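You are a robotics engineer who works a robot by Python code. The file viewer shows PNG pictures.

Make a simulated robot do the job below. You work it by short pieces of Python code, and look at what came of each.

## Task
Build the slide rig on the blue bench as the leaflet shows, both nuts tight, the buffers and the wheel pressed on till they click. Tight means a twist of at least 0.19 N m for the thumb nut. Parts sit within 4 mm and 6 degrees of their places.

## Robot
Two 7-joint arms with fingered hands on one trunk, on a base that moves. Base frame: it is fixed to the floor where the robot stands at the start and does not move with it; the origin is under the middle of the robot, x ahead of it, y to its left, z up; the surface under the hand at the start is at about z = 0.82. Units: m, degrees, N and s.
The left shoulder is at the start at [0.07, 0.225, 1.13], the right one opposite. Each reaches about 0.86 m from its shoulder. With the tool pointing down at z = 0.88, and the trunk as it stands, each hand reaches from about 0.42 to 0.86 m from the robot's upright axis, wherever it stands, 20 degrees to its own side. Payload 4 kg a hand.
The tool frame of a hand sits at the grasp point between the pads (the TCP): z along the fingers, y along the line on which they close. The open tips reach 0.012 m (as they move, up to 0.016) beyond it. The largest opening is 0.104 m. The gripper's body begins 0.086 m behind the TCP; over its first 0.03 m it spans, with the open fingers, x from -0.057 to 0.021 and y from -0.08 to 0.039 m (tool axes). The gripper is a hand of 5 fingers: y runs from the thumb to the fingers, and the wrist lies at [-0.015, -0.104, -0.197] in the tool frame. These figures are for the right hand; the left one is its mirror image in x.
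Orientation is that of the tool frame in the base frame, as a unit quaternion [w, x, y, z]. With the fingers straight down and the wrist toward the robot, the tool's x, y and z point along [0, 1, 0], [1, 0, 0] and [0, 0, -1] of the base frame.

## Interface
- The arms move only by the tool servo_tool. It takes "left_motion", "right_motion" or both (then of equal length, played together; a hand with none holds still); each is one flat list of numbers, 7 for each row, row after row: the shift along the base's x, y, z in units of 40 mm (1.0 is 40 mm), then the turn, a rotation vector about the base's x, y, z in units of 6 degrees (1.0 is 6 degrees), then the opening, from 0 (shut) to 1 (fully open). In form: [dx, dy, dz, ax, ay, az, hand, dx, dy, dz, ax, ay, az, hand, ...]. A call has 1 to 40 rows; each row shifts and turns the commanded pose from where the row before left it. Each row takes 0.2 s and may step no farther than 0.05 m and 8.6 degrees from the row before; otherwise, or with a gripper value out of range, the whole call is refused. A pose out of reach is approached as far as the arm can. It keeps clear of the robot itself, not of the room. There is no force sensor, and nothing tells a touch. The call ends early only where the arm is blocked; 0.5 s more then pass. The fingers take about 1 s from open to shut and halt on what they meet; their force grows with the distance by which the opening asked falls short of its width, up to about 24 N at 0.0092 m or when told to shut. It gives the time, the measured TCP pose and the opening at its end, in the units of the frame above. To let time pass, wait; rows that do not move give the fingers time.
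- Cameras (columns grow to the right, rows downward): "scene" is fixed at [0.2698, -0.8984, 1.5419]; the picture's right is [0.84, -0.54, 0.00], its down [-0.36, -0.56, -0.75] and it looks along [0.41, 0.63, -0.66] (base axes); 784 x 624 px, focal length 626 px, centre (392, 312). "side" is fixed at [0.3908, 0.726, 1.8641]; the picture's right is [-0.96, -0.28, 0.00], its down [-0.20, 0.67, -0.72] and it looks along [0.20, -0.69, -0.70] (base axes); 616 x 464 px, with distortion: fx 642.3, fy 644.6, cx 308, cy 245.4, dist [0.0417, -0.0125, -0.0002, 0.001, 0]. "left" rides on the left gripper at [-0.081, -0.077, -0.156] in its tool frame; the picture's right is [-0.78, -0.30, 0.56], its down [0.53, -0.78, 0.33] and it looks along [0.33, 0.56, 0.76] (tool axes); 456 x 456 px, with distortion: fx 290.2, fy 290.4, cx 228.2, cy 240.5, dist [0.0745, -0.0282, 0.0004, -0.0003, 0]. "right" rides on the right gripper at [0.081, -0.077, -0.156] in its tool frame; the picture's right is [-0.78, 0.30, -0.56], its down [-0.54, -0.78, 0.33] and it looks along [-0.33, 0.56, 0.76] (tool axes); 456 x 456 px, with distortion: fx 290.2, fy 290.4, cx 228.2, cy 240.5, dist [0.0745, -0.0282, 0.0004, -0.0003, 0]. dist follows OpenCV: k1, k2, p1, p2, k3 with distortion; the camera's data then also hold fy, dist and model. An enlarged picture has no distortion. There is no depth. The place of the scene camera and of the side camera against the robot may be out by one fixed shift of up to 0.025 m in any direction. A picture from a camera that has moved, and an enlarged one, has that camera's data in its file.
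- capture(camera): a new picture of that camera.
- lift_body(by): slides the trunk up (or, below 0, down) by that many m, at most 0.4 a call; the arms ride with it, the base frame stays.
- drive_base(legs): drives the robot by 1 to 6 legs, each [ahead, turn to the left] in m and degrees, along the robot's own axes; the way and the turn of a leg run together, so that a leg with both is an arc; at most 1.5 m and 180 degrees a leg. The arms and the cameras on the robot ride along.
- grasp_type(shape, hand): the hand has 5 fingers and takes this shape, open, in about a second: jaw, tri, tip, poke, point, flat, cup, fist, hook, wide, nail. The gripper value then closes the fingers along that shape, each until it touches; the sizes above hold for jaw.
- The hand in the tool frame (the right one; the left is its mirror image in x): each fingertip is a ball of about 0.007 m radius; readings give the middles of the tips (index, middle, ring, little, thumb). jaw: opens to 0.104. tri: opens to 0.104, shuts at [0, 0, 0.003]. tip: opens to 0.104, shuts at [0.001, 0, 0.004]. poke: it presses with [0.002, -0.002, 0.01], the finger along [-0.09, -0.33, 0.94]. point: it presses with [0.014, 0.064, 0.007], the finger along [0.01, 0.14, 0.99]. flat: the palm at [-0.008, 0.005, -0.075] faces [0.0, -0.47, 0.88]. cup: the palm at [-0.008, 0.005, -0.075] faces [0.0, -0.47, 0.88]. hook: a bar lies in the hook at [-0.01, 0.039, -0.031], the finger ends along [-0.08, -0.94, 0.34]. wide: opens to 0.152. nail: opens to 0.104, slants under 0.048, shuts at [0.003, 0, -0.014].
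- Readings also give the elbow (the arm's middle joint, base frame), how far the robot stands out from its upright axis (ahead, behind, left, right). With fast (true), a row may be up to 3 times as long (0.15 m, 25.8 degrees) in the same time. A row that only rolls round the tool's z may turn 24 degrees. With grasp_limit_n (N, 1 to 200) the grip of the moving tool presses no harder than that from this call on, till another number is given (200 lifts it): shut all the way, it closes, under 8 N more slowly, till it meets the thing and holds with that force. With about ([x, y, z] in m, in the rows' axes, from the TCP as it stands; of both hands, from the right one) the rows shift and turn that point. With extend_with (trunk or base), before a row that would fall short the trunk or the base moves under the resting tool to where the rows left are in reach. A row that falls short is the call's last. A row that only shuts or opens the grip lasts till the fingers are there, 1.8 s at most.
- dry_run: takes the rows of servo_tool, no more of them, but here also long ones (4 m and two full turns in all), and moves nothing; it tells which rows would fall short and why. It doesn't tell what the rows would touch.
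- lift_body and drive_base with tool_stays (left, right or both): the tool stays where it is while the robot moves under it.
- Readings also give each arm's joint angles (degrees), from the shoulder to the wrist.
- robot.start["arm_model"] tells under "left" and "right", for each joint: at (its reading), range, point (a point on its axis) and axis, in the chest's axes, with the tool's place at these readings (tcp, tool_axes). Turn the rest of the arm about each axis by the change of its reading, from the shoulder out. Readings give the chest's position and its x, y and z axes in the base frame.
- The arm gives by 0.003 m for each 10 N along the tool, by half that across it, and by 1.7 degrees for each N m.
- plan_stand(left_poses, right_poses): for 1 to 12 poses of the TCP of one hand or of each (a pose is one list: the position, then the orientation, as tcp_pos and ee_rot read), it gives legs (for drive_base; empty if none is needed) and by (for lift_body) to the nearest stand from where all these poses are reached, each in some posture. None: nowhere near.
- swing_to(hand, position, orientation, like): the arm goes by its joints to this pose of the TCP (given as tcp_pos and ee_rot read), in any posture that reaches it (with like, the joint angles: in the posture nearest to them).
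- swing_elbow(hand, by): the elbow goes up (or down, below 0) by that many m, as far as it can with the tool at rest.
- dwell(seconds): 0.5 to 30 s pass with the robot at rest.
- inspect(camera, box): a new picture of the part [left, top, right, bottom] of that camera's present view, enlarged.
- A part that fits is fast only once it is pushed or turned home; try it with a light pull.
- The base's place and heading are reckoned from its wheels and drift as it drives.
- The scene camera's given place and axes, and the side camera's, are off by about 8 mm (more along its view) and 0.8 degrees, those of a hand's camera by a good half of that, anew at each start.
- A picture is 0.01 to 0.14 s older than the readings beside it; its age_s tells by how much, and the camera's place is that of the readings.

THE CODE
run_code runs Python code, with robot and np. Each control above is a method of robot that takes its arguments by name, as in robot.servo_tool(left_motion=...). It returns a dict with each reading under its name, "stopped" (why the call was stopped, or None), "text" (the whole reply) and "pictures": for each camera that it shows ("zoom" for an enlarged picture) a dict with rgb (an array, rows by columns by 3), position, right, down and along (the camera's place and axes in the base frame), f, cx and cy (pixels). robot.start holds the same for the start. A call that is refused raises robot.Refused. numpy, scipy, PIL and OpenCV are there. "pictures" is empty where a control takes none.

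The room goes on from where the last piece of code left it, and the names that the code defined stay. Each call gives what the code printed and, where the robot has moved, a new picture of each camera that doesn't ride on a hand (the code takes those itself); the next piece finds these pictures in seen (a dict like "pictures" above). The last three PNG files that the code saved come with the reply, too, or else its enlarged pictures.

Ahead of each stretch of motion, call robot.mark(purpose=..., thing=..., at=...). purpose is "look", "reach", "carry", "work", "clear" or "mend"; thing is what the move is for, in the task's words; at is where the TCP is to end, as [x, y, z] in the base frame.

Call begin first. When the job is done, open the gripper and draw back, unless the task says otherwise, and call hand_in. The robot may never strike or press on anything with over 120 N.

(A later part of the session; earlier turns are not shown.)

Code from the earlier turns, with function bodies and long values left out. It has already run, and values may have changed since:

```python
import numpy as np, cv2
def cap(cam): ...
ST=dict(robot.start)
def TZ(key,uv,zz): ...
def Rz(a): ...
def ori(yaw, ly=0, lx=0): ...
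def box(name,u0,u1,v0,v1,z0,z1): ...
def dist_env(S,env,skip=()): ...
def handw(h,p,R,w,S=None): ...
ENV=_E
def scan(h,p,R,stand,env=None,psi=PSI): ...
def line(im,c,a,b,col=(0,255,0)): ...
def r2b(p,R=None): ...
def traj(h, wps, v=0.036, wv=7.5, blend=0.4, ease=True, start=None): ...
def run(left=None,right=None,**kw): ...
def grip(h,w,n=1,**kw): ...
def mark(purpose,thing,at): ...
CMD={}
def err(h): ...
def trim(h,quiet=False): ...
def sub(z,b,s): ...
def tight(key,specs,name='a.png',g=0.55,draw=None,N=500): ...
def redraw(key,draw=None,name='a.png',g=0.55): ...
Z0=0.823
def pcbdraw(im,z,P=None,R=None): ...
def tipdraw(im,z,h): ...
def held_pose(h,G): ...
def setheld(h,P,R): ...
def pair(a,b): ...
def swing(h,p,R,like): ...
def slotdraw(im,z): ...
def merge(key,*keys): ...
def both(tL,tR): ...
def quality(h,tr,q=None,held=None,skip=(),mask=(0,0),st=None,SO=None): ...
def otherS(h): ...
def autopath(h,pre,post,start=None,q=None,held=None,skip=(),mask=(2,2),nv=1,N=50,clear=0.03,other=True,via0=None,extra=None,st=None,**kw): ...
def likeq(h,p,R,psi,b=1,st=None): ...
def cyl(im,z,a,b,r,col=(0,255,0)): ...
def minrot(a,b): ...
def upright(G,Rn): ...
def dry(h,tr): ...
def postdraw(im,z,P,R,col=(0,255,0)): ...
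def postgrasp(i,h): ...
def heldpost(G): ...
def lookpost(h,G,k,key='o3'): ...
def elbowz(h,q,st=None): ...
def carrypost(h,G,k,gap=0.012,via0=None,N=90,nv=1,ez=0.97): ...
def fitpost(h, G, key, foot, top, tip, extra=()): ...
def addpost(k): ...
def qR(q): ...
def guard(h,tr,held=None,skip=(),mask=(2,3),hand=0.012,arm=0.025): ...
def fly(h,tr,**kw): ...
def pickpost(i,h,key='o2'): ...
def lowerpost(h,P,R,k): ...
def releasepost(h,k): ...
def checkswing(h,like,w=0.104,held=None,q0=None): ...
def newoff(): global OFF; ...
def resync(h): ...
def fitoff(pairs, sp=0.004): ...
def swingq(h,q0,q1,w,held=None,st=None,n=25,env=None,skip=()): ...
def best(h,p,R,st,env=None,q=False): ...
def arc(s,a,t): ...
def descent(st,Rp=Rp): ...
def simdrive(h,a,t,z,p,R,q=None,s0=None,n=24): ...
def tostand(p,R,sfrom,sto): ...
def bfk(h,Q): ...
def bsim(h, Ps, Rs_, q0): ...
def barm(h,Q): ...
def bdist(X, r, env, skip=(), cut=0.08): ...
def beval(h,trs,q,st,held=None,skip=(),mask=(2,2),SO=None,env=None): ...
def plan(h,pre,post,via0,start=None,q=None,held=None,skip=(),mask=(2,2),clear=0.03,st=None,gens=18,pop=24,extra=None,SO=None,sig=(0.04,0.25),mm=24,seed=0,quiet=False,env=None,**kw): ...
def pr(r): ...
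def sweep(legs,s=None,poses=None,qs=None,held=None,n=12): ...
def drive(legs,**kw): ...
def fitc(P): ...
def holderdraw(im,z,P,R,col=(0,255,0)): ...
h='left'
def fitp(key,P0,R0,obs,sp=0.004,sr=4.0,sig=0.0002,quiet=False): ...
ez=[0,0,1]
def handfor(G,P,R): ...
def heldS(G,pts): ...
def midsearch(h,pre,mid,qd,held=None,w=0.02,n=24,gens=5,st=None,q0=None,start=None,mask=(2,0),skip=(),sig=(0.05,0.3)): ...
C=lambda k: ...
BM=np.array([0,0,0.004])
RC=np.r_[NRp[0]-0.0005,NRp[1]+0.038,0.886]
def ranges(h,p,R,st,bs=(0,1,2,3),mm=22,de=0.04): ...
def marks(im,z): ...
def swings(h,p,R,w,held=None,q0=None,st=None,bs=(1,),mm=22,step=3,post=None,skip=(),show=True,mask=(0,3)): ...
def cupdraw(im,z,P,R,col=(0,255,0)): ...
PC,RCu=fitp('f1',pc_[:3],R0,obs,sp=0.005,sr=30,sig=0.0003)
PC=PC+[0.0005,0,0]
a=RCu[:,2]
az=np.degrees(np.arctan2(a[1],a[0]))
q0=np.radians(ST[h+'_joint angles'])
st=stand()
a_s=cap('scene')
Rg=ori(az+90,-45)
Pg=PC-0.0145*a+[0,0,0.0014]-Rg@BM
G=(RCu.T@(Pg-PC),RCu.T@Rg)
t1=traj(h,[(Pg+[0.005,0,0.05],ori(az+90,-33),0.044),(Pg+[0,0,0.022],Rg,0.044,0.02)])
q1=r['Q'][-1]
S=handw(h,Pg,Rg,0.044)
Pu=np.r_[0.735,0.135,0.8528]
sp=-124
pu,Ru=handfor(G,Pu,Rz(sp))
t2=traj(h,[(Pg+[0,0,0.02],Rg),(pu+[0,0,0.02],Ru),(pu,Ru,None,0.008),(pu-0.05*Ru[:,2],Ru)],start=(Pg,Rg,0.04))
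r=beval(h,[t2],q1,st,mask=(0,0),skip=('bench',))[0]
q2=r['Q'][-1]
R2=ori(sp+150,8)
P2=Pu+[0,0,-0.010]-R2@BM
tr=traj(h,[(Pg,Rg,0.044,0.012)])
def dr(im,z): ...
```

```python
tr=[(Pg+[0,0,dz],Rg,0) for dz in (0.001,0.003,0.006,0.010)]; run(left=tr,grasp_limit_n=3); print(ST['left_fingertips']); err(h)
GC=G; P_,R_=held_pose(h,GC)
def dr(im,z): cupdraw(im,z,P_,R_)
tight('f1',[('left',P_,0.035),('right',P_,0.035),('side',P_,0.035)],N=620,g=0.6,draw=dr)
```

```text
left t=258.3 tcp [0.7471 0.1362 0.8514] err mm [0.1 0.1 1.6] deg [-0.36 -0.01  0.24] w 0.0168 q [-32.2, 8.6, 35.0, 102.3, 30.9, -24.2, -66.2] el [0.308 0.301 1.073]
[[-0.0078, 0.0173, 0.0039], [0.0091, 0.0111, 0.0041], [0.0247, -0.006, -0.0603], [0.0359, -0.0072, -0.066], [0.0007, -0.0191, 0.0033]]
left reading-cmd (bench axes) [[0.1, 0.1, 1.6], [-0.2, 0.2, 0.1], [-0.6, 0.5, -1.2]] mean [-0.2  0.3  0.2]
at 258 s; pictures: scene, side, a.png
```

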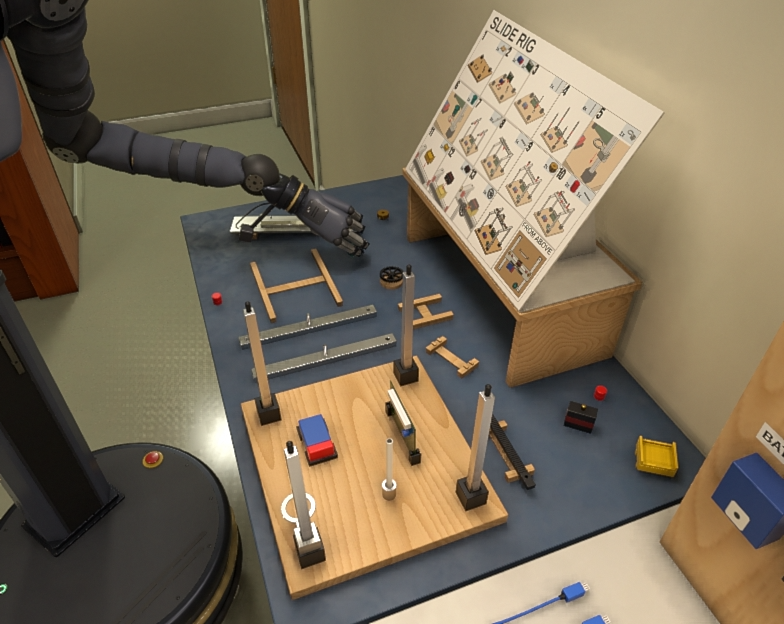

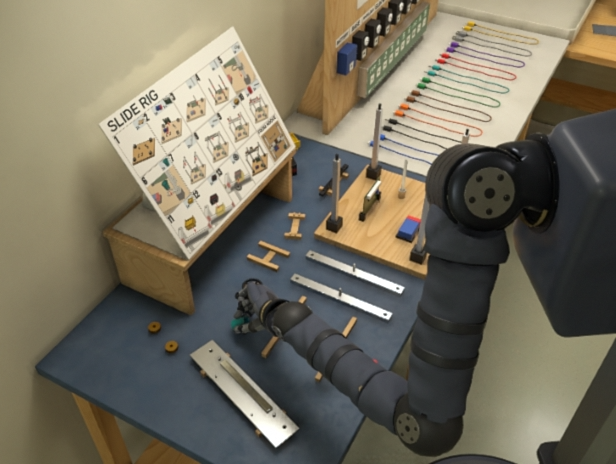

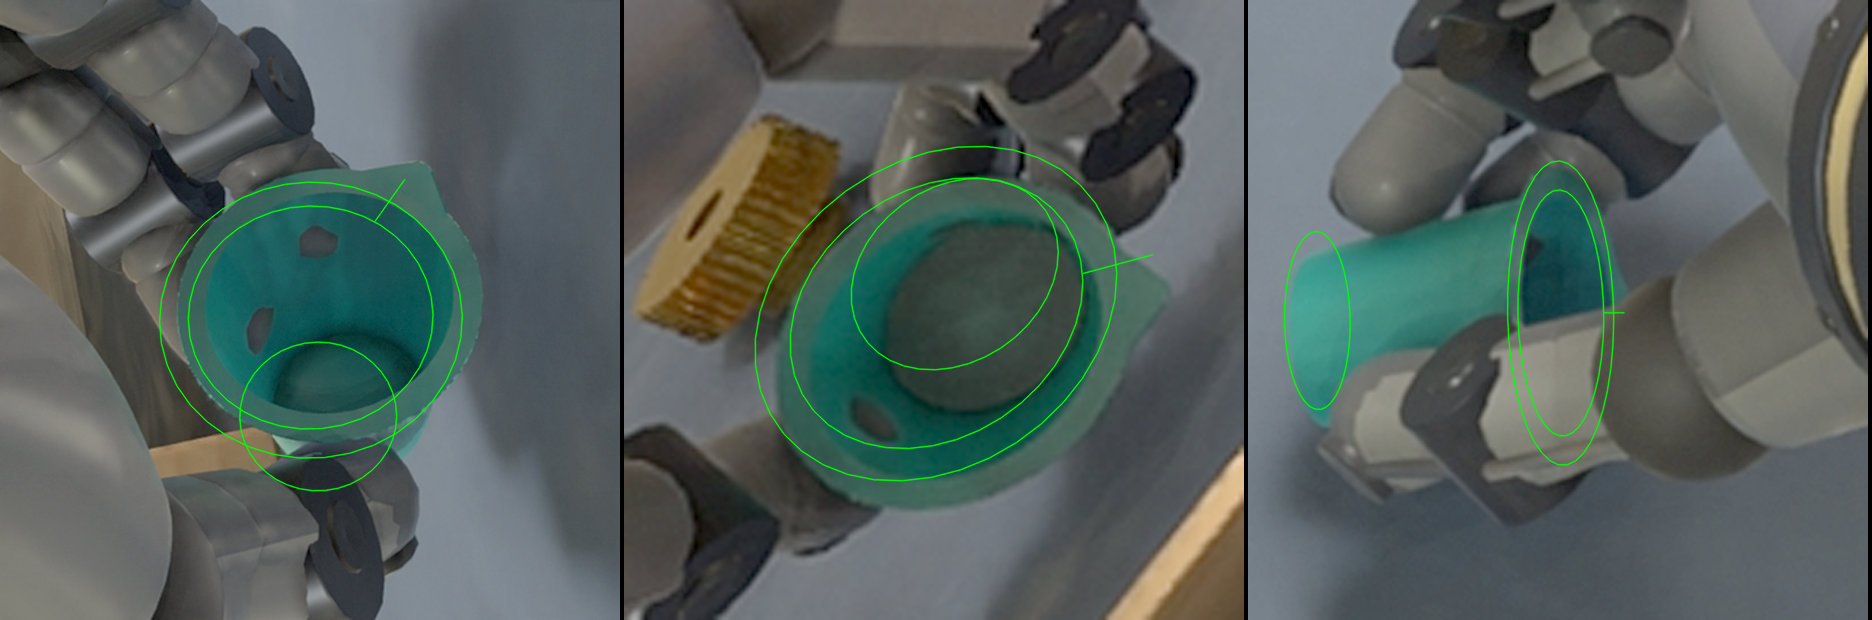

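```python
obs=[('c',[0,0,0],ez,0.017,(179,308),(483,298),(325,442),(235,200),(1562,167)),('c',[0,0,0],ez,0.01375,(207,305),(453,298),(335,193),(328,414),(1563,196),(1524,265)),('p',[0.0215,0,0],(424,161)),('c',[0,0,-0.0293],ez,0.01,(1287,310),(1322,421),(1310,252)),('c',[0,0,-0.028],ez,0.009,(345,333),(275,385))]
P1,R1=fitp('f1',P_,R_,obs,sp=0.003,sr=6,sig=0.0003); redraw('f1',lambda im,z:cupdraw(im,z,P1,R1),name='b.png',g=0.6)
GC=setheld(h,P1,R1)
Pu=np.r_[0.735,0.135,0.8523]; sp=-122; pu,Ru=handfor(GC,Pu,Rz(sp)); print(Ru.round(2),[(pu+Ru@np.array(t)).round(4) for t in ST['left_fingertips']])
p,R=r2b(*CMD[h]); tr=traj(h,[(p+[0,0,0.012],R),(pu+[0,0,0.012],Ru)],wv=6.5); r=beval(h,[tr+traj(h,[(pu,Ru)],start=tr[-1])],np.radians(ST[h+'_joint angles']),st,mask=(0,0),skip=('bench',))[0]; pr(r)
S=handw(h,pu,Ru,0.04); print(dist_env(S,ENV,('bench',)),(S[:,2]-S[:,3]).min())
```

```text
fit [0.7367 0.131  0.8461] d mm [ 0.3 -1.1 -2.7] deg [-0.8  1.6  0.9] sd [0.2 0.1 0.2] [0.8 0.7 0.5] 
  res [ 0.1  0.3 -0.   0.2  0.1  0.1  0.2  0.   0.1  0.1 -0.1 -0.   0.3  0.1  0.3 -0.2 -0.1  0.  -0.2]
[[ 0.82  0.31 -0.48]
 [ 0.26 -0.95 -0.17]
 [-0.51  0.01 -0.86]] [array([0.7379, 0.1188, 0.843 ]), array([0.7498, 0.1292, 0.8342]), array([0.788 , 0.1604, 0.8815]), array([0.7995, 0.1655, 0.8808]), array([0.7338, 0.1557, 0.8387])]
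{'m': 31, 'mend': 31, 'hand': 26, 'arm': 80, 'body': 80, 'other': 1000, 'travel': 269, 'jump': 8, 'n': 18, 'e': 0} [-10.  43.  30.  49.  92. -84. -67.]
(np.float64(0.023344051572221313), 'legL', np.int64(27)) 0.8275308410256632
at 258 s; pictures: b.png
```

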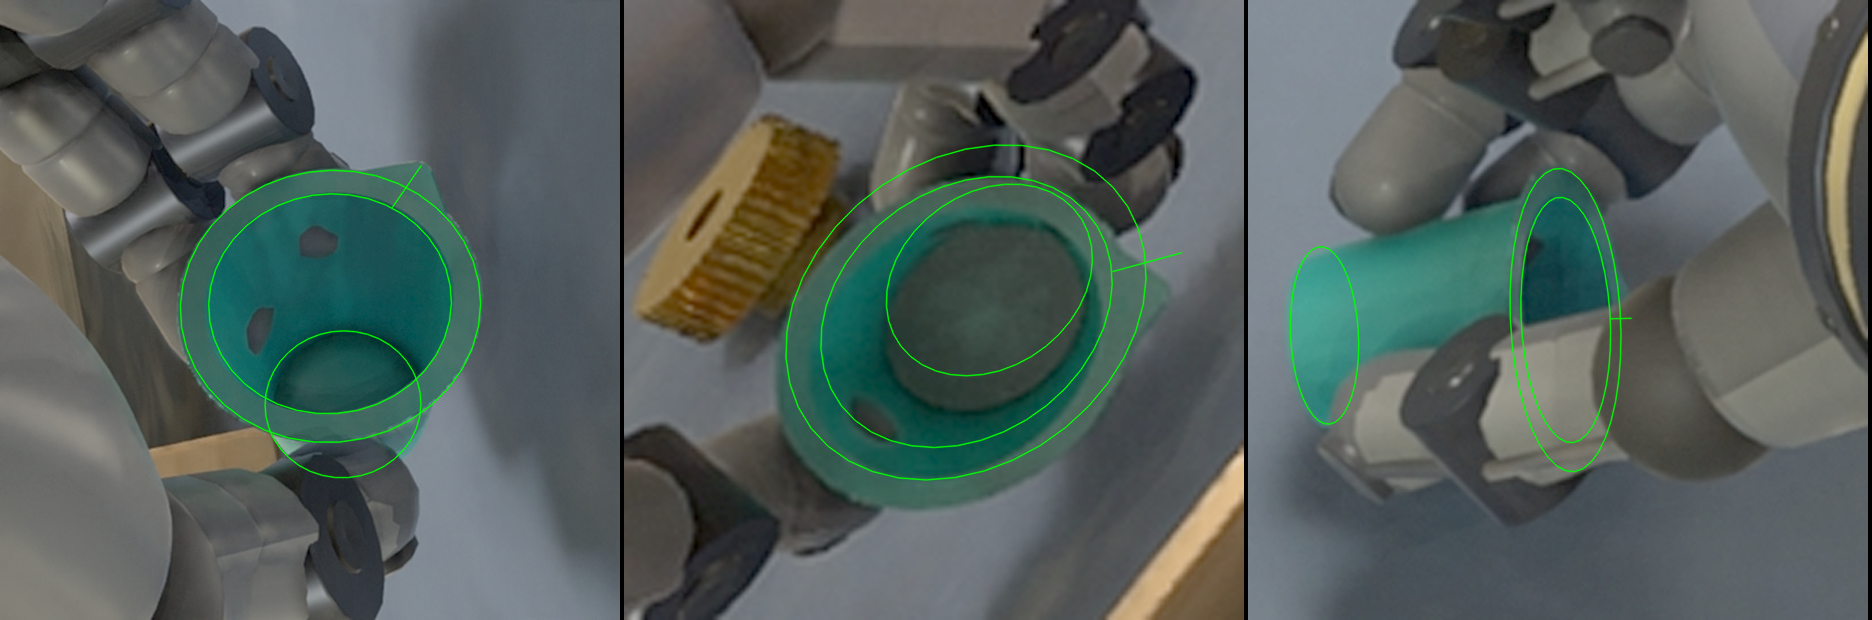

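```python
tr=traj(h,[(p+[0,0,0.012],R),(pu+[0,0,0.016],Ru),(pu+[0,0,0.008],Ru,None,0.008)],wv=6.5); dry(h,tr); run(left=tr); trim(h); print(ST['left_fingertips'])
P_,R_=held_pose(h,GC)
def dr(im,z): cupdraw(im,z,P_,R_)
tight('f1',[('left',P_+[0,0,-0.01],0.035),('scene',P_+[0,0,-0.01],0.035),('right',P_+[0,0,-0.01],0.035)],N=620,g=0.6,draw=dr)
```

```text
left t=261.9 tcp [0.7408 0.1375 0.8501] err mm [-0.  -0.5 -0.1] deg [-0.02  0.39  0.21] w 0.0175 q [-11.6, 43.9, 28.9, 50.7, 94.1, -83.2, -65.8] el [0.528 0.292 1.126]
left reading-cmd [-0.8  0.1 -0.1] [-0.02  0.39  0.21]
[[-0.0089, 0.0167, 0.0037], [0.0091, 0.0111, 0.0041], [0.026, -0.0061, -0.0619], [0.0359, -0.0072, -0.066], [0.0005, -0.0195, 0.0035]]
at 262 s; pictures: scene, side, a.png
```

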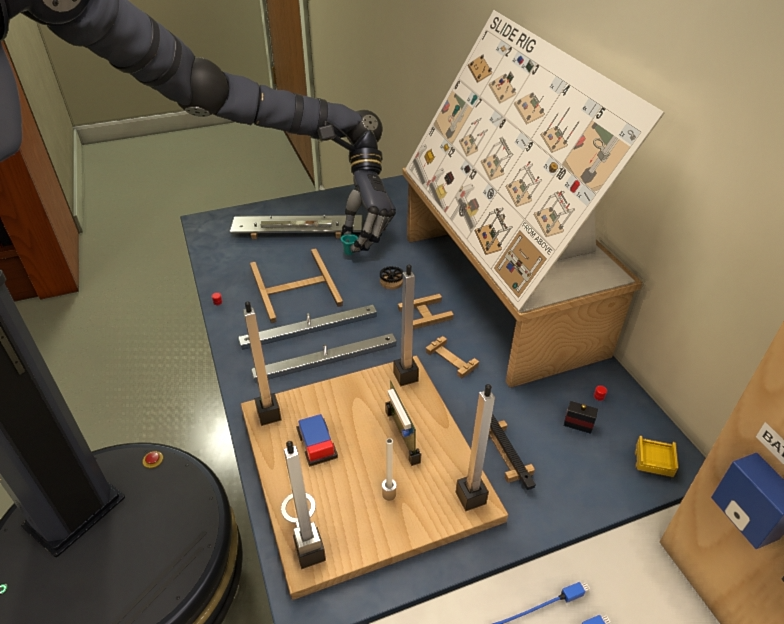

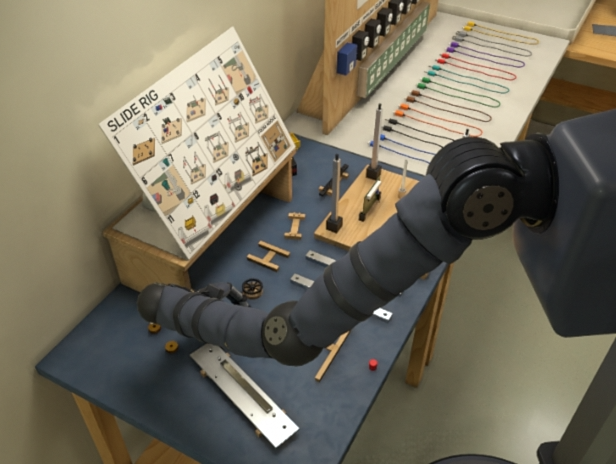

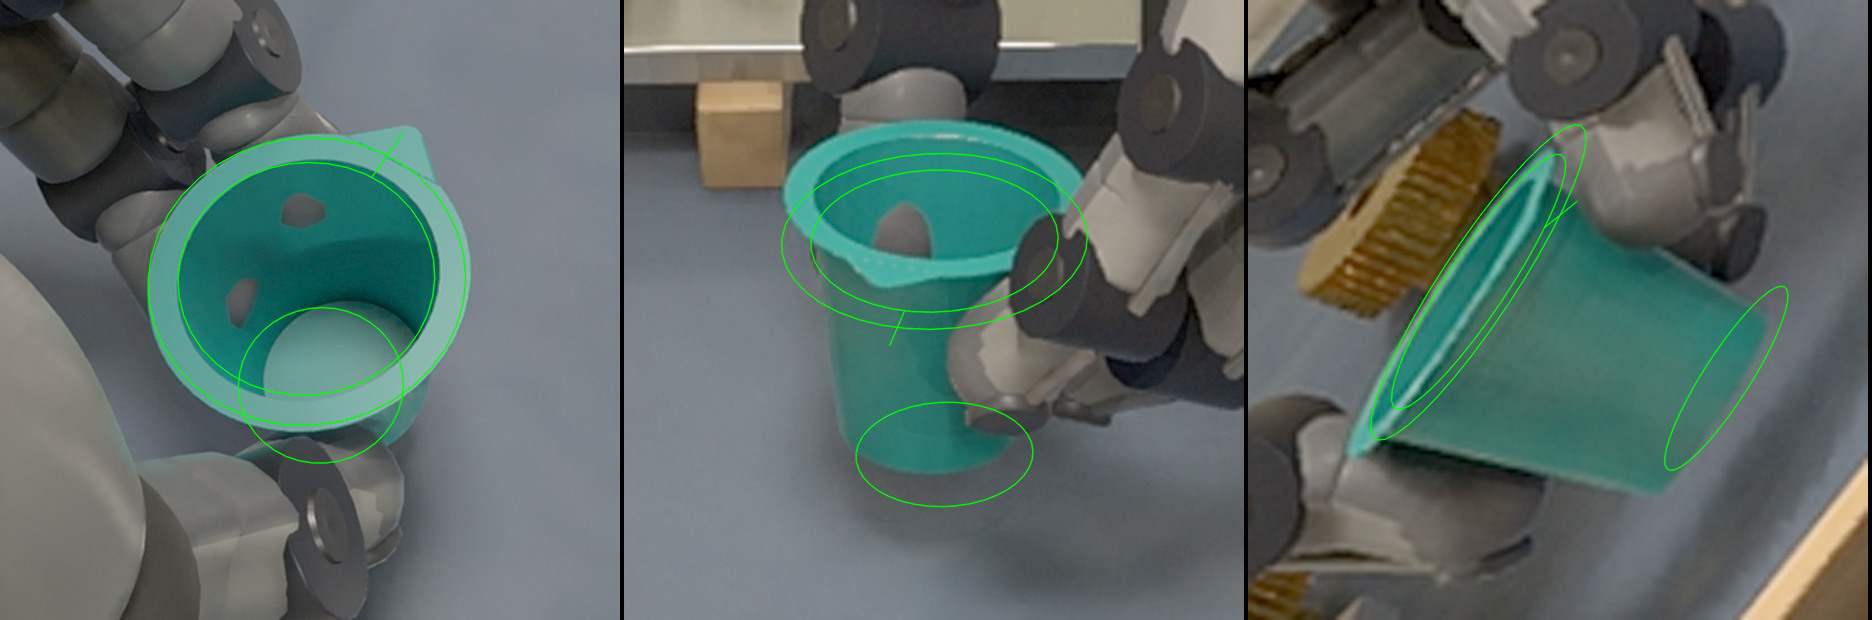

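```python
obs=[('c',[0,0,0],ez,0.017,(148,280),(471,275),(310,431),(215,165),(783,193),(940,121),(960,275)),('c',[0,0,0],ez,0.01375,(178,283),(440,277),(312,160),(308,400),(812,195),(935,137),(930,260)),('p',[0.0215,0,0],(412,127),(885,286)),('c',[0,0,-0.0293],ez,0.01,(836,425),(925,473),(429,400),(390,444))]
P1,R1=fitp('f1',P_,R_,obs,sp=0.005,sr=8,sig=0.0003); GC=setheld(h,P1,R1)
pu,Ru=handfor(GC,Pu,Rz(sp)); tips_=np.array([(pu+Ru@np.array(t)) for t in ST['left_fingertips']]); print(tips_.round(4))
S=handw(h,pu,Ru,0.04); print(dist_env(S,ENV,('bench',)),(S[:,2]-S[:,3]).min(), np.sort(S[:,2]-S[:,3])[:8].round(4))
redraw('f1',lambda im,z:cupdraw(im,z,P1,R1),name='b.png',g=0.6)
```

```text
fit [0.7351 0.1375 0.8643] d mm [0.2 2.4 4.1] deg [-2.6  6.  -1.3] sd [0.1 0.1 0.1] [0.4 0.5 0.7] 
  res [-0.6  0.7 -0.4 -0.1 -0.9  0.1 -0.1 -0.6  0.8 -0.1 -0.3 -0.9 -0.1 -0.1 -0.9  0.7 -0.1  0.3  0.8 -0.8 -1.   0.3  0.7 -0.1]
[[0.7385 0.1174 0.8391]
 [0.752  0.128  0.8315]
 [0.7859 0.1586 0.8848]
 [0.7956 0.1633 0.8846]
 [0.7346 0.1544 0.8353]]
(np.float64(0.028262388196390053), 'legL', np.int64(27)) 0.824688312339889 [0.8247 0.8298 0.8326 0.8346 0.8394 0.8423 0.8445 0.8491]
at 262 s; pictures: b.png
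```

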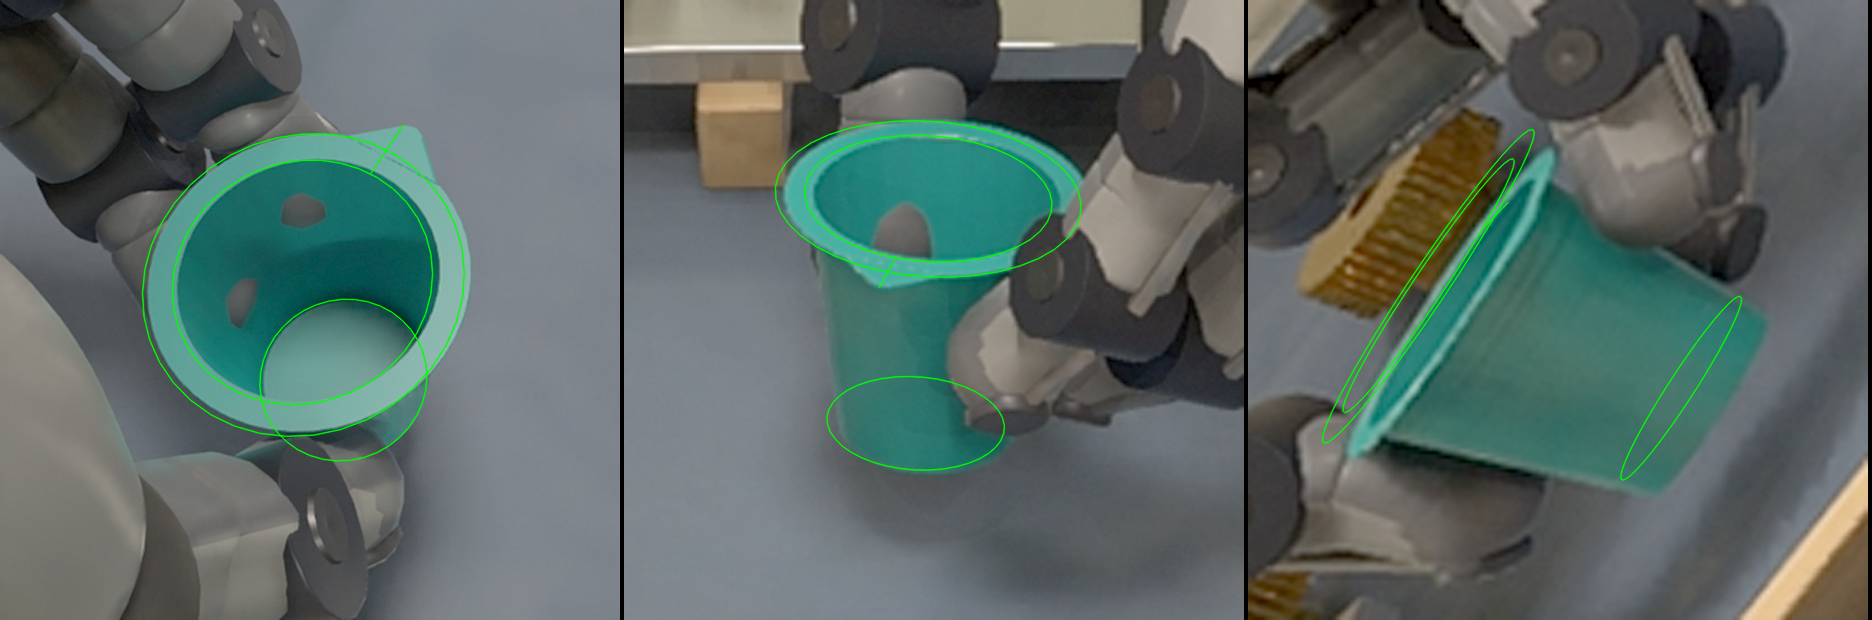

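```python
tr=traj(h,[(pu+[0,0,0.004],Ru,None,0.006),(pu+[0,0,0.0005],Ru,None,0.004)]); dry(h,tr); run(left=tr); err(h)
pp0=pu+[0,0,0.0005]
run(left=[(pp0,Ru,0.027),(pp0,Ru,0.045)]); print(ST['left_fingertips'])
def dr(im,z): cupdraw(im,z,Pu,Rz(sp))
tight('f1',[('left',Pu+[0,0,-0.01],0.035),('scene',Pu+[0,0,-0.01],0.035),('right',Pu+[0,0,-0.01],0.035)],N=620,g=0.6,draw=dr)
```

```text
left t=263.5 tcp [0.7423 0.1355 0.8408] err mm [ 0.4 -0.8  1.5] deg [-0.05  0.16 -0.19] w 0.0174 q [-16.2, 41.4, 30.8, 58.8, 91.2, -76.2, -64.6] el [0.505 0.307 1.119]
left reading-cmd (bench axes) [[0.3, -0.8, 1.5], [-1.1, -0.3, 1.5], [-0.3, -0.1, -0.7]] mean [-0.4 -0.4  0.8]
left t=265.1 tcp [0.7421 0.1356 0.8409] err mm [ 0.1 -0.7  1.6] deg [-0.05  0.16 -0.19] w 0.0445 q [-16.2, 41.4, 30.8, 58.8, 91.2, -76.2, -64.6] el [0.505 0.307 1.119]
[[-0.0091, 0.0295, 0.0037], [0.0093, 0.0295, 0.0042], [0.0253, -0.0067, -0.0548], [0.0367, -0.0082, -0.0619], [0.0012, -0.0312, 0.0036]]
at 265 s; pictures: scene, side, a.png
```

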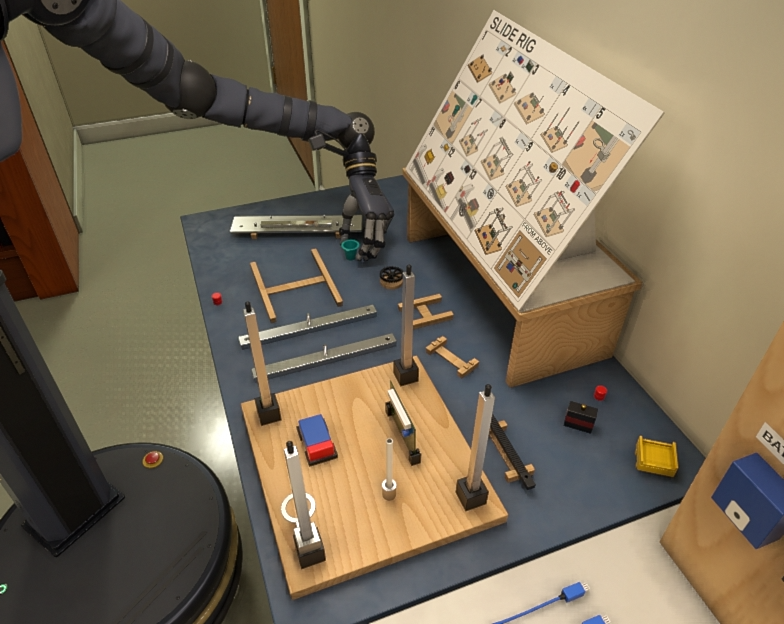

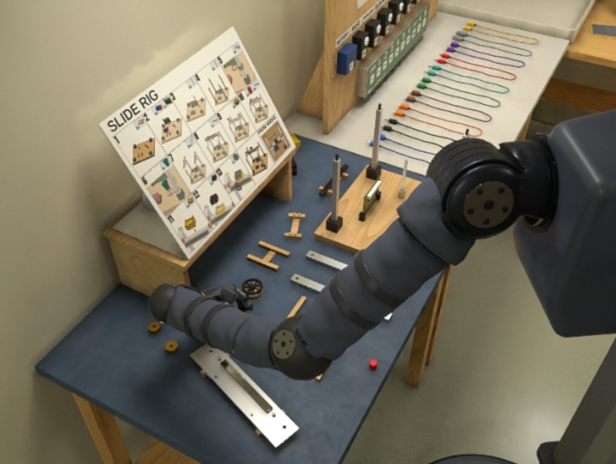

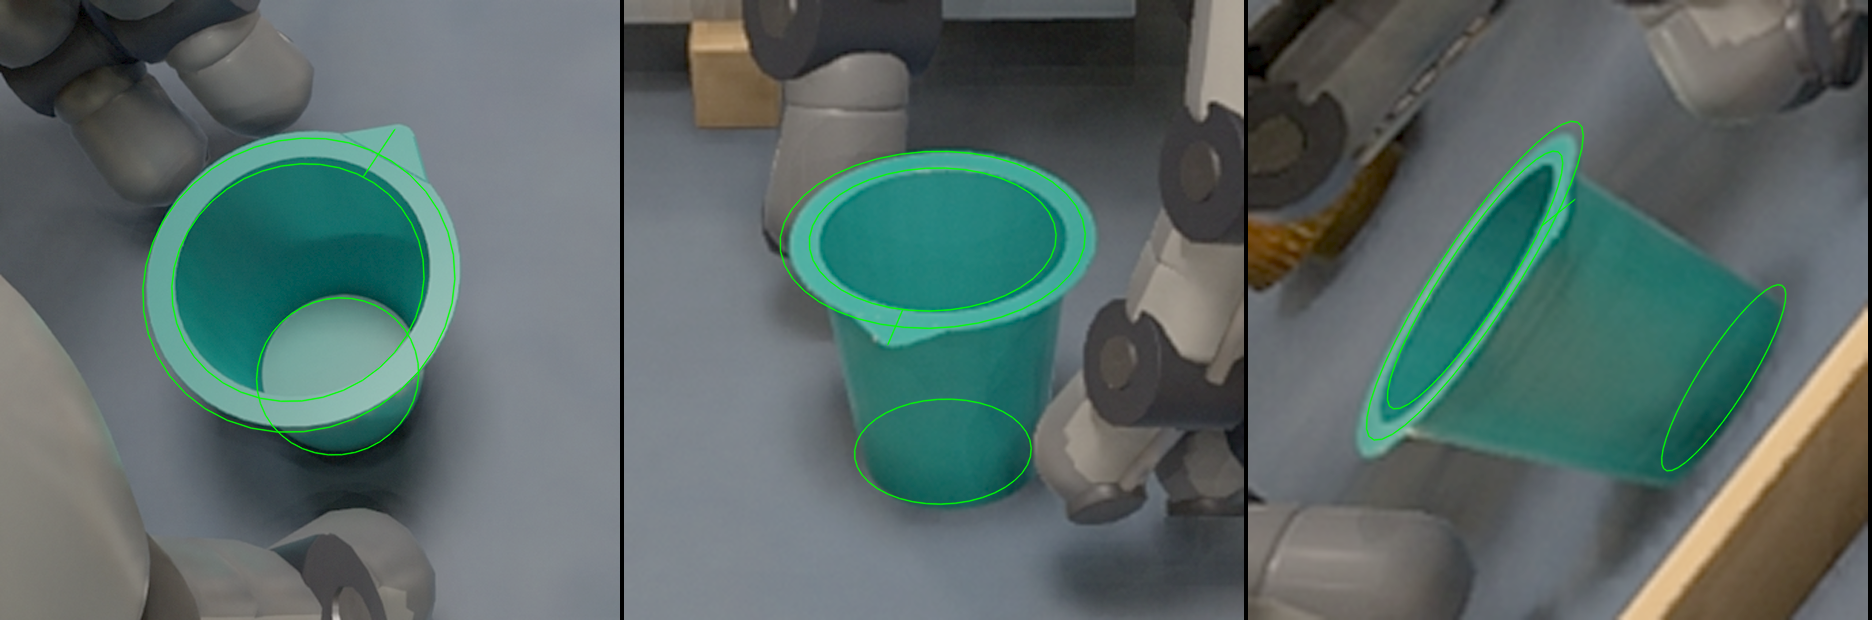

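```python
CUP=TZ('f1',(943,240),0.8523); spt=TZ('f1',(884,345),0.8523); CUPa=np.degrees(np.arctan2(*(spt-CUP)[[1,0]])); print(CUP,CUPa)
R2=ori(CUPa+150,8); P2=CUP+[0,0,-0.009]-R2@BM; Rp=ori(-30,8); Pp=RC+[0,0,0.008]-Rp@BM
p,R=r2b(*CMD[h]); q0=np.radians(ST[h+'_joint angles'])
t1=traj(h,[(p+[0,0,0.015],R,0.052),(P2+[0,0,0.012],ori(CUPa+120,12),0.052),(P2,R2,0.048)])
s=scan(h,p,R,st); print(elbowz(h,q0))
for psi in [None,70,80,90,100]:
    i=None if psi is None else np.argmin(abs(s['psi']-psi)); q=q0 if psi is None else s['q'][i,1]
    r=beval(h,[t1],q,st,mask=(0,0),skip=('bench',))[0]; print(psi,np.degrees(q).round(),round(elbowz(h,q),3)); pr(r)
    if psi in (None,80,100):
        t3,qf=plan(h,[(P2+[0,0,0.04],R2,0.024)],[(Pp+[0.01,0.02,0.08],Rp),(Pp+[0,0,0.04],Rp),(Pp,Rp)],[([0.68,0.0,1.05],ori(0,8)),([0.60,-0.26,1.12],ori(-20,8))],start=(P2,R2,0.024),q=r['Q'][-1],mask=(4,6),gens=12)
        print(np.degrees(plan.last['Q'][::4]).round())
```

```text
[0.736  0.1343 0.8523] -126.36871101882775
1.1184865923748517
None [-16.  41.  31.  59.  91. -76. -65.] 1.118
{'m': 21, 'mend': 21, 'hand': 22, 'arm': 80, 'body': 44, 'other': 1000, 'travel': 389, 'jump': 11, 'n': 16, 'e': 0} [-13.  -2.  46. 106.  -9. -62.  41.]
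left plan cost 172 {'m': 22, 'mend': 23, 'hand': 67, 'arm': 30, 'body': 37, 'other': 1000, 'travel': 576, 'jump': 9, 'n': 32, 'e': 0} qend [ 26.  -0. -36.  77. -15. -74.  65.]
[[-13.  -2.  46. 107.  -8. -62.  40.]
 [-16.   1.  48. 119.  16. -66.  33.]
 [-17.   6.  48. 117.  51. -60.  21.]
 [ -9.  15.  38. 120.  59. -64.  16.]
 [ 13.  29.  17. 120.  53. -76.  18.]
 [ 33.  29.  -7. 114.  44. -84.  21.]
 [ 28.  16. -24. 110.  10. -86.  42.]
 [ 27.   1. -34.  88. -12. -84.  61.]]
70 [-20.  46.  23.  59. 101. -70. -65.] 1.139
{'m': 24, 'mend': 28, 'hand': 22, 'arm': 80, 'body': 69, 'other': 1000, 'travel': 434, 'jump': 15, 'n': 16, 'e': 0} [-19.   5.  38. 106.  -7. -63.  52.]
80 [-22.  51.  17.  59. 110. -65. -67.] 1.158
{'m': 15, 'mend': 35, 'hand': 22, 'arm': 80, 'body': 80, 'other': 1000, 'travel': 499, 'jump': 24, 'n': 16, 'e': 0} [-24.  12.  32. 106.  -5. -64.  62.]
left plan cost 139 {'m': 26, 'mend': 26, 'hand': 37, 'arm': 25, 'body': 49, 'other': 1000, 'travel': 442, 'jump': 11, 'n': 23, 'e': 0} qend [ 28.   3. -41.  77. -11. -75.  69.]
[[-24.  12.  32. 107.  -5. -65.  62.]
 [-29.  17.  32. 123.  15. -70.  53.]
 [-22.  25.  26. 127.  37. -73.  47.]
 [  3.  27.   9. 116.  48. -85.  51.]
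 [ 20.  17. -21. 108.  15. -87.  59.]
 [ 29.   3. -40.  82. -10. -80.  68.]]
90 [-24.  55.   9.  59. 120. -61. -69.] 1.177
{'m': -28, 'mend': -28, 'hand': 22, 'arm': 80, 'body': 80, 'other': 1000, 'travel': 488, 'jump': 20, 'n': 16, 'e': 2} [-94. 105.  22. 106. 192.  56.  -9.]
100 [-25.  60.   1.  59. 130. -57. -72.] 1.197
{'m': -25, 'mend': -25, 'hand': 22, 'arm': 80, 'body': 80, 'other': 1000, 'travel': 455, 'jump': 23, 'n': 16, 'e': 9} [-34.  73. -17. 106. 189.  61. -44.]
left plan cost 446 {'m': -20, 'mend': 8, 'hand': 35, 'arm': 46, 'body': 2, 'other': 1000, 'travel': 697, 'jump': 14, 'n': 34, 'e': 0} qend [  21.   -9.  -23.   77.  156.   71. -125.]
[[ -35.   74.  -16.  107.  189.   62.  -43.]
 [ -41.   67.  -20.  120.  156.   73.  -32.]
 [ -33.   46.  -38.  110.  107.   79.  -27.]
 [ -25.   36.  -44.  105.   86.   82.  -34.]
 [ -13.   26.  -39.  119.   98.   78.  -73.]
 [   9.   12.  -36.  116.  106.   82. -107.]
 [  16.    1.  -33.  110.  124.   84. -121.]
 [  19.   -6.  -25.   99.  150.   85. -130.]
 [  21.   -9.  -23.   78.  156.   72. -126.]]
at 265 s; pictures: none, as the robot has not moved
```

```python
P2=CUP+[0,0,-0.009]-R2@np.array([0,0.001,0.0035])
t1=traj(h,[(p+[0,0,0.015],R,0.054),(P2+[0,0,0.012],ori(CUPa+120,12),0.054),(P2,R2,0.048)])
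def cupclear(tr):
    o=[]
    for t in tr:
        S=handw(h,*t); S=S[S[:,2]-S[:,3]<CUP[2]]; o.append(round(1000*(np.linalg.norm(S[:,:2]-CUP[:2],axis=1)-S[:,3]-0.017).min()) if len(S) else 99)
    return o
print(cupclear(t1)); mark('mend','cup',P2)
fly(h,t1,mask=(0,0),skip=('bench',),hand=0.012); print(ST['left_fingertips'])
def dr(im,z): cupdraw(im,z,CUP,Rz(CUPa)); tipdraw(im,z,'left')
tight('f1',[('left',CUP+[0,0,-0.005],0.045),('scene',CUP+[0,0,-0.005],0.045),('side',CUP+[0,0,-0.005],0.045)],N=620,g=0.6,draw=dr)
```

```text
[7, 9, 9, 9, 9, 9, 9, 9, 10, 10, 10, 9, 8, 8, 7, 7]
left t=268.8 tcp [0.7357 0.1364 0.847 ] err mm [0.8 2.1 0.2] deg [-0.17  0.04  0.11] w 0.0473 q [-22.6, 9.6, 34.1, 106.1, -5.7, -63.5, 58.7] el [0.341 0.262 1.052]
left reading-cmd [0.5 0.9 0.3] [-0.17  0.04  0.11]
[[-0.0089, 0.0306, 0.004], [0.009, 0.0311, 0.0041], [0.0253, -0.0067, -0.0548], [0.0361, -0.0073, -0.0619], [0.0001, -0.0324, 0.0029]]
at 269 s; pictures: scene, side, a.png
```

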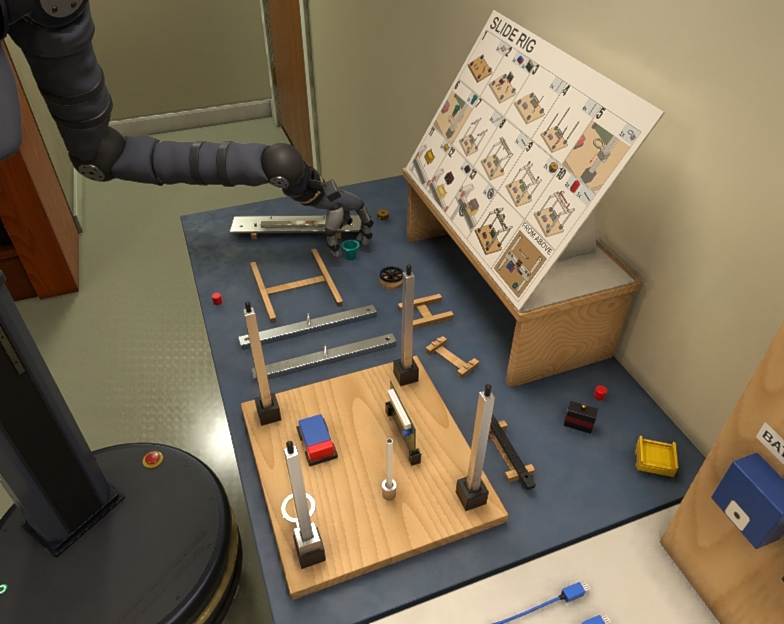

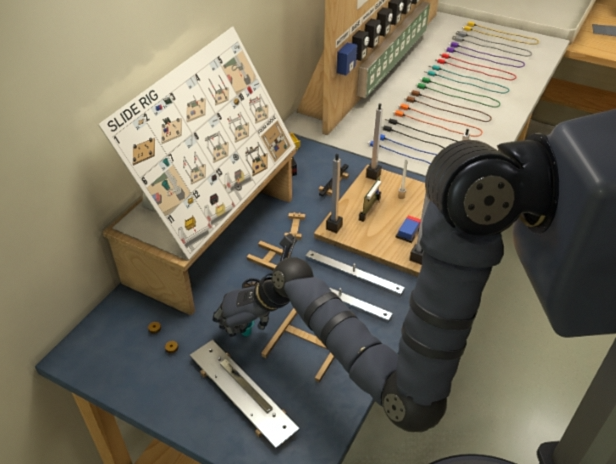

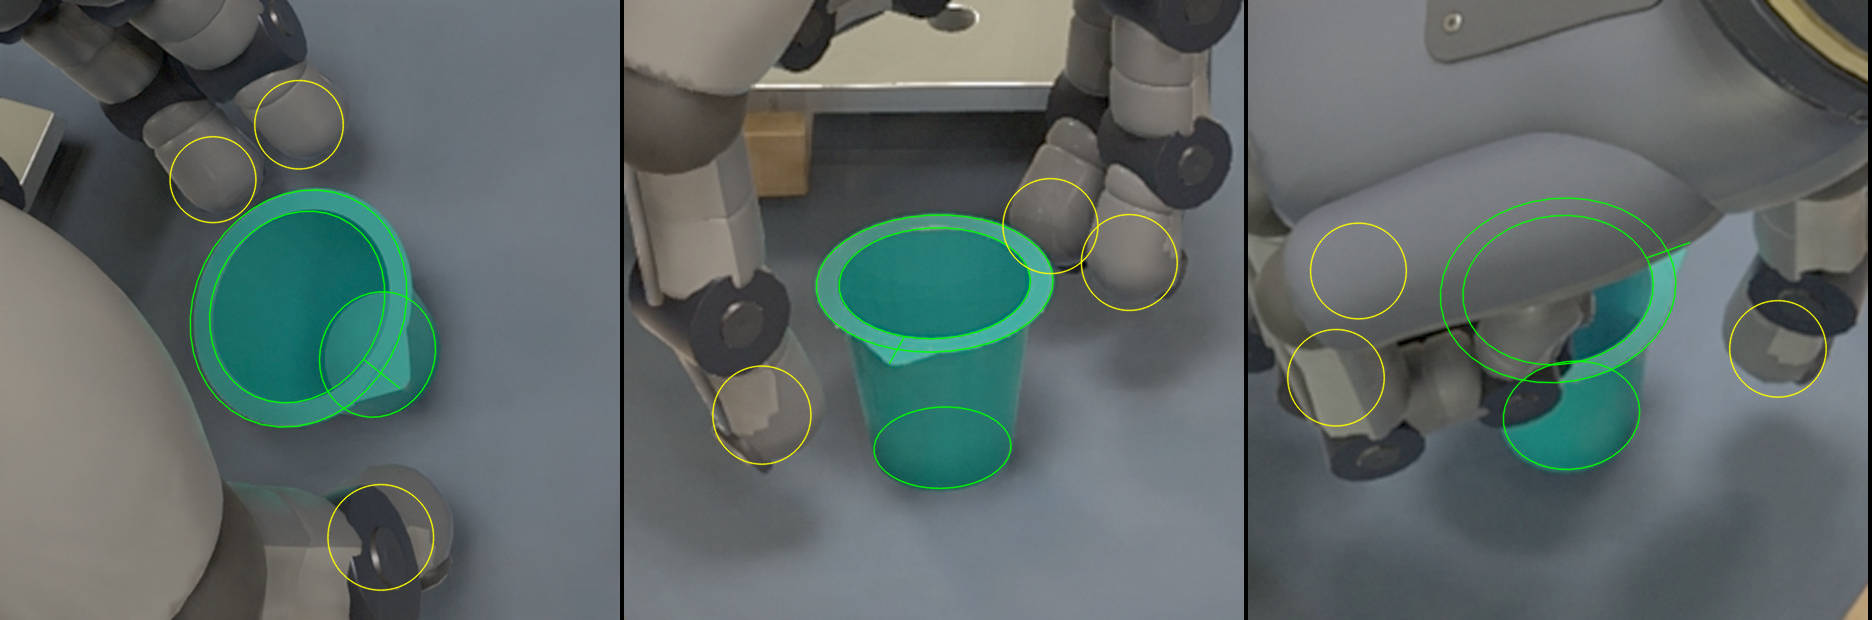

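```python
grip(h,0.0235,grasp_limit_n=8); print(ST['left_fingertips']); err(h)
def dr(im,z): cupdraw(im,z,CUP,Rz(CUPa))
tight('f1',[('left',CUP+[0,0,-0.005],0.035),('scene',CUP+[0,0,-0.005],0.035)],N=620,g=0.6,draw=dr)
```

```text
left t=270.5 tcp [0.7356 0.1364 0.8469] err mm [0.5 1.9 0.1] deg [-0.08  0.14  0.15] w 0.0219 q [-22.6, 9.6, 34.1, 106.1, -5.7, -63.5, 58.7] el [0.341 0.263 1.047]
[[-0.009, 0.0158, 0.0041], [0.0079, 0.0166, 0.0041], [0.0254, -0.0078, -0.0597], [0.036, -0.0083, -0.0653], [-0.0001, -0.0194, 0.0028]]
left reading-cmd (bench axes) [[0.6, 1.9, 0.1], [0.3, -0.3, 0.9], [-0.1, 0.6, -0.5]] mean [0.3 0.7 0.1]
at 270 s; pictures: scene, side, a.png
```

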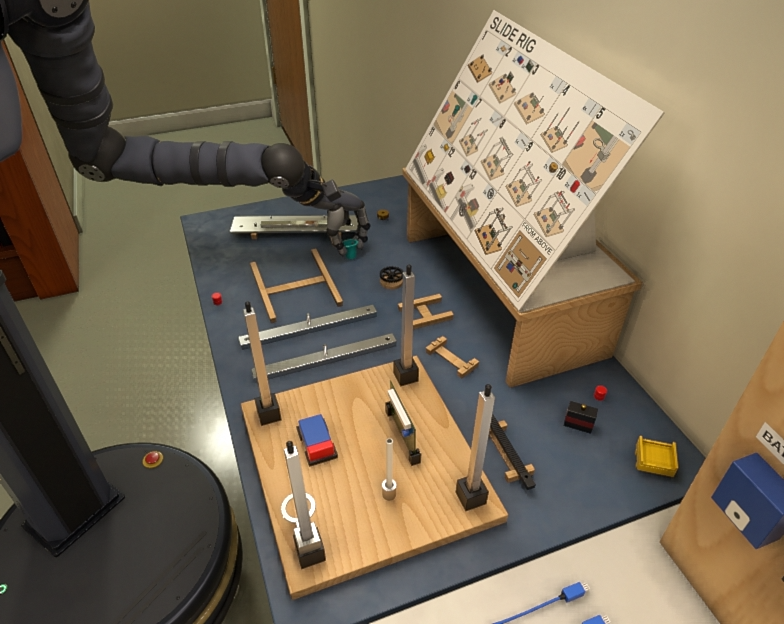

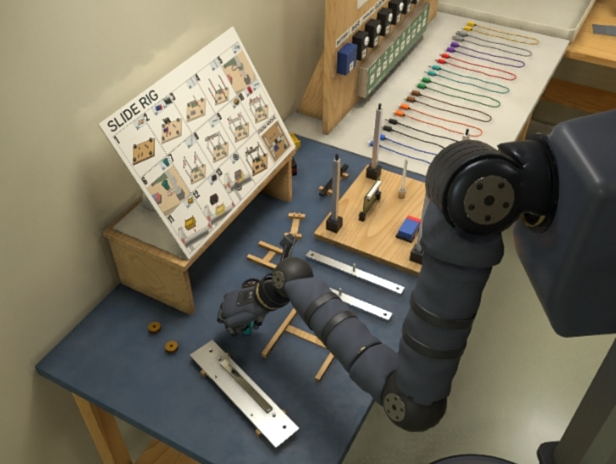

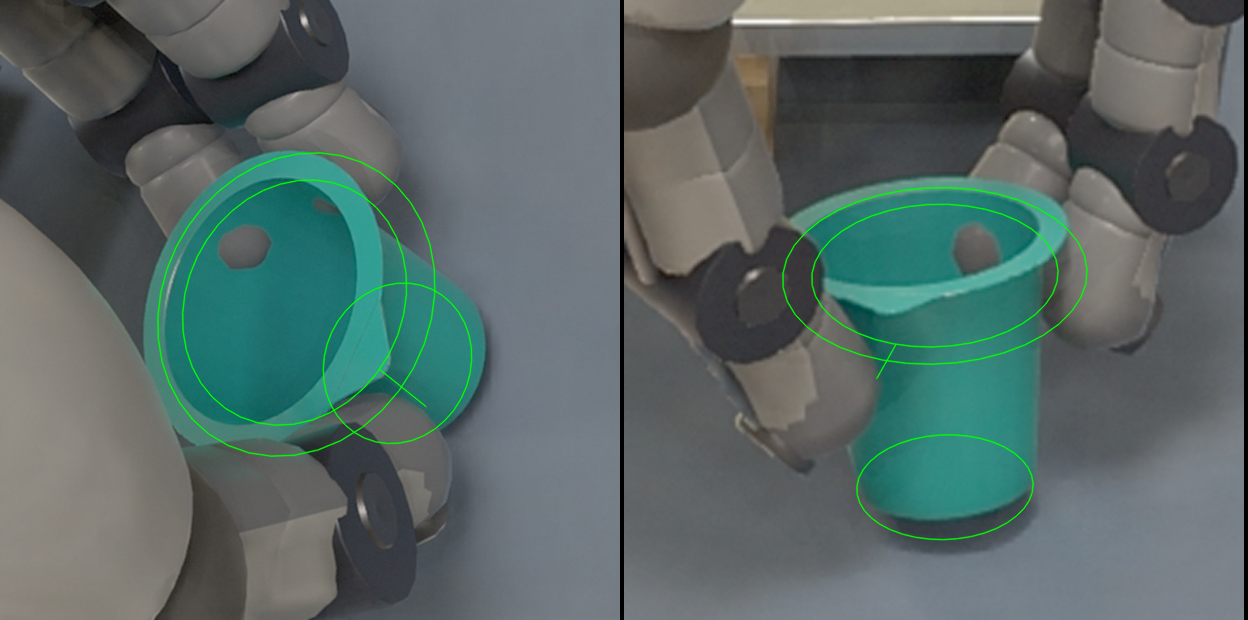

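```python
obs=[('c',[0,0,0],ez,0.017,(145,335),(290,150),(383,265),(195,200),(1069,215),(950,177),(1000,276),(800,213)),('c',[0,0,0],ez,0.01375,(165,330),(285,178),(356,265),(232,424),(1040,220),(945,188),(900,286)),('p',[0.0215,0,0],(388,368),(880,313)),('c',[0,0,-0.0293],ez,0.01,(486,345),(470,400),(1036,470),(935,520))]
P1,R1=fitp('f1',CUP,Rz(CUPa),obs,sp=0.005,sr=15,sig=0.0003); GC=setheld(h,P1,R1); print(GC[1].T@[0,0,1])
redraw('f1',lambda im,z:cupdraw(im,z,P1,R1),name='b.png',g=0.6)
HC=heldS(GC,[[0,0,-0.004,0.017],[0,0,-0.02,0.013]])
Rp=ori(-30,6); Pp=RC+[0,0,0.008]-Rp@BM
q0=np.radians(ST[h+'_joint angles']); p,R=r2b(*CMD[h])
pe=Pp+[0.02,0.03,0.22]; s=scan(h,pe,Rp,st)
for psi in (90,100,110):
    qd=s['q'][np.argmin(abs(s['psi']-psi)),1]; print(psi,np.degrees(qd).round()); pr(beval(h,[traj(h,[(Pp+[0.01,0.015,0.1],Rp),(Pp,Rp)],start=(pe,Rp,0.03))],qd,st,HC,mask=(0,3))[0])
qd=s['q'][np.argmin(abs(s['psi']-100)),1]
trA=midsearch(h,[(p+[0,0,0.03],R)],([0.70,0.05,1.05],ori(10,8)),qd,HC,w=0.0235,gens=6,mask=(3,0))
```

```text
fit [0.7352 0.1366 0.8561] d mm [-0.9  2.3  3.8] deg [-13.8   1.3   8.8] sd [0.2 0.2 0.3] [0.4 0.5 0.7] 
  res [-0.1 -0.1  0.3 -0.1 -0.   0.3 -0.2  0.1 -0.1 -0.1  0.1 -0.2 -0.1  0.3  0.1  0.3  0.6 -0.3 -0.1 -0.1  0.4  0.1 -0.2  0.   0.6]
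[ 0.0795  0.0985 -0.992 ]
90 [ 86.  27. -92. 102.  48. -89. 104.]
{'m': 31, 'mend': 37, 'hand': 19, 'arm': 43, 'body': 80, 'other': 1000, 'travel': 113, 'jump': 5, 'n': 9, 'e': 0} [  66.   14. -103.   76.   30.  -70.  111.]
100 [  94.   26. -103.  102.   54.  -82.  109.]
{'m': 35, 'mend': 35, 'hand': 19, 'arm': 52, 'body': 80, 'other': 1000, 'travel': 114, 'jump': 5, 'n': 9, 'e': 0} [  72.   12. -112.   76.   36.  -66.  117.]
110 [ 102.   24. -113.  102.   59.  -76.  113.]
{'m': 25, 'mend': 25, 'hand': 19, 'arm': 60, 'body': 80, 'other': 1000, 'travel': 114, 'jump': 5, 'n': 9, 'e': 0} [  77.   10. -122.   76.   41.  -62.  123.]
cost 64 [0.754 0.081 1.096]
{'m': 31, 'mend': 31, 'hand': 55, 'arm': 80, 'body': 80, 'other': 1000, 'travel': 178, 'jump': 12, 'n': 10, 'e': 0} [-21.  28.  62. 115.  67. -84.  46.]
{'hand': 51, 'arm': 187, 'body': 139, 'hb': 274, 'dev': 110, 'sink': 3, 'L': 742}
at 270 s; pictures: b.png
```

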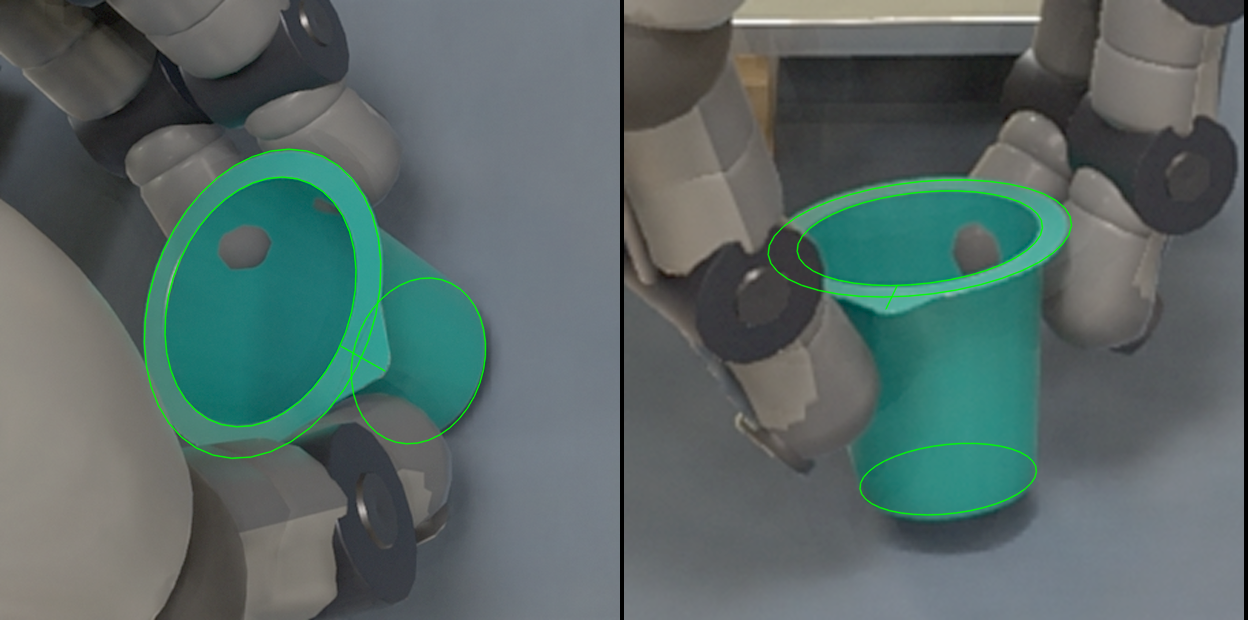

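```python
mark('carry','cup',Pp)
tr=traj(h,[(p+[0,0,0.03],R,None,0.012)]); run(left=tr,grasp_limit_n=3); trim(h); print(ST['left_fingertips'])
P_,R_=held_pose(h,GC)
def dr(im,z): cupdraw(im,z,P_,R_)
tight('f1',[('left',P_+[0,0,-0.008],0.035),('scene',P_+[0,0,-0.008],0.035)],N=620,g=0.6,draw=dr)
```

```text
left t=271.7 tcp [0.7347 0.1349 0.8769] err mm [-0.3  0.4  0.1] deg [-0.08  0.14  0.15] w 0.0206 q [-25.3, 13.5, 32.9, 111.2, -3.1, -68.8, 61.7] el [0.351 0.285 1.059]
left reading-cmd [-0.6  0.5 -0.3] [-0.08  0.14  0.15]
[[-0.009, 0.0158, 0.0041], [0.0079, 0.0166, 0.0041], [0.0249, -0.007, -0.0557], [0.0373, -0.0084, -0.063], [-0.0003, -0.021, 0.0033]]
at 272 s; pictures: scene, side, a.png
```

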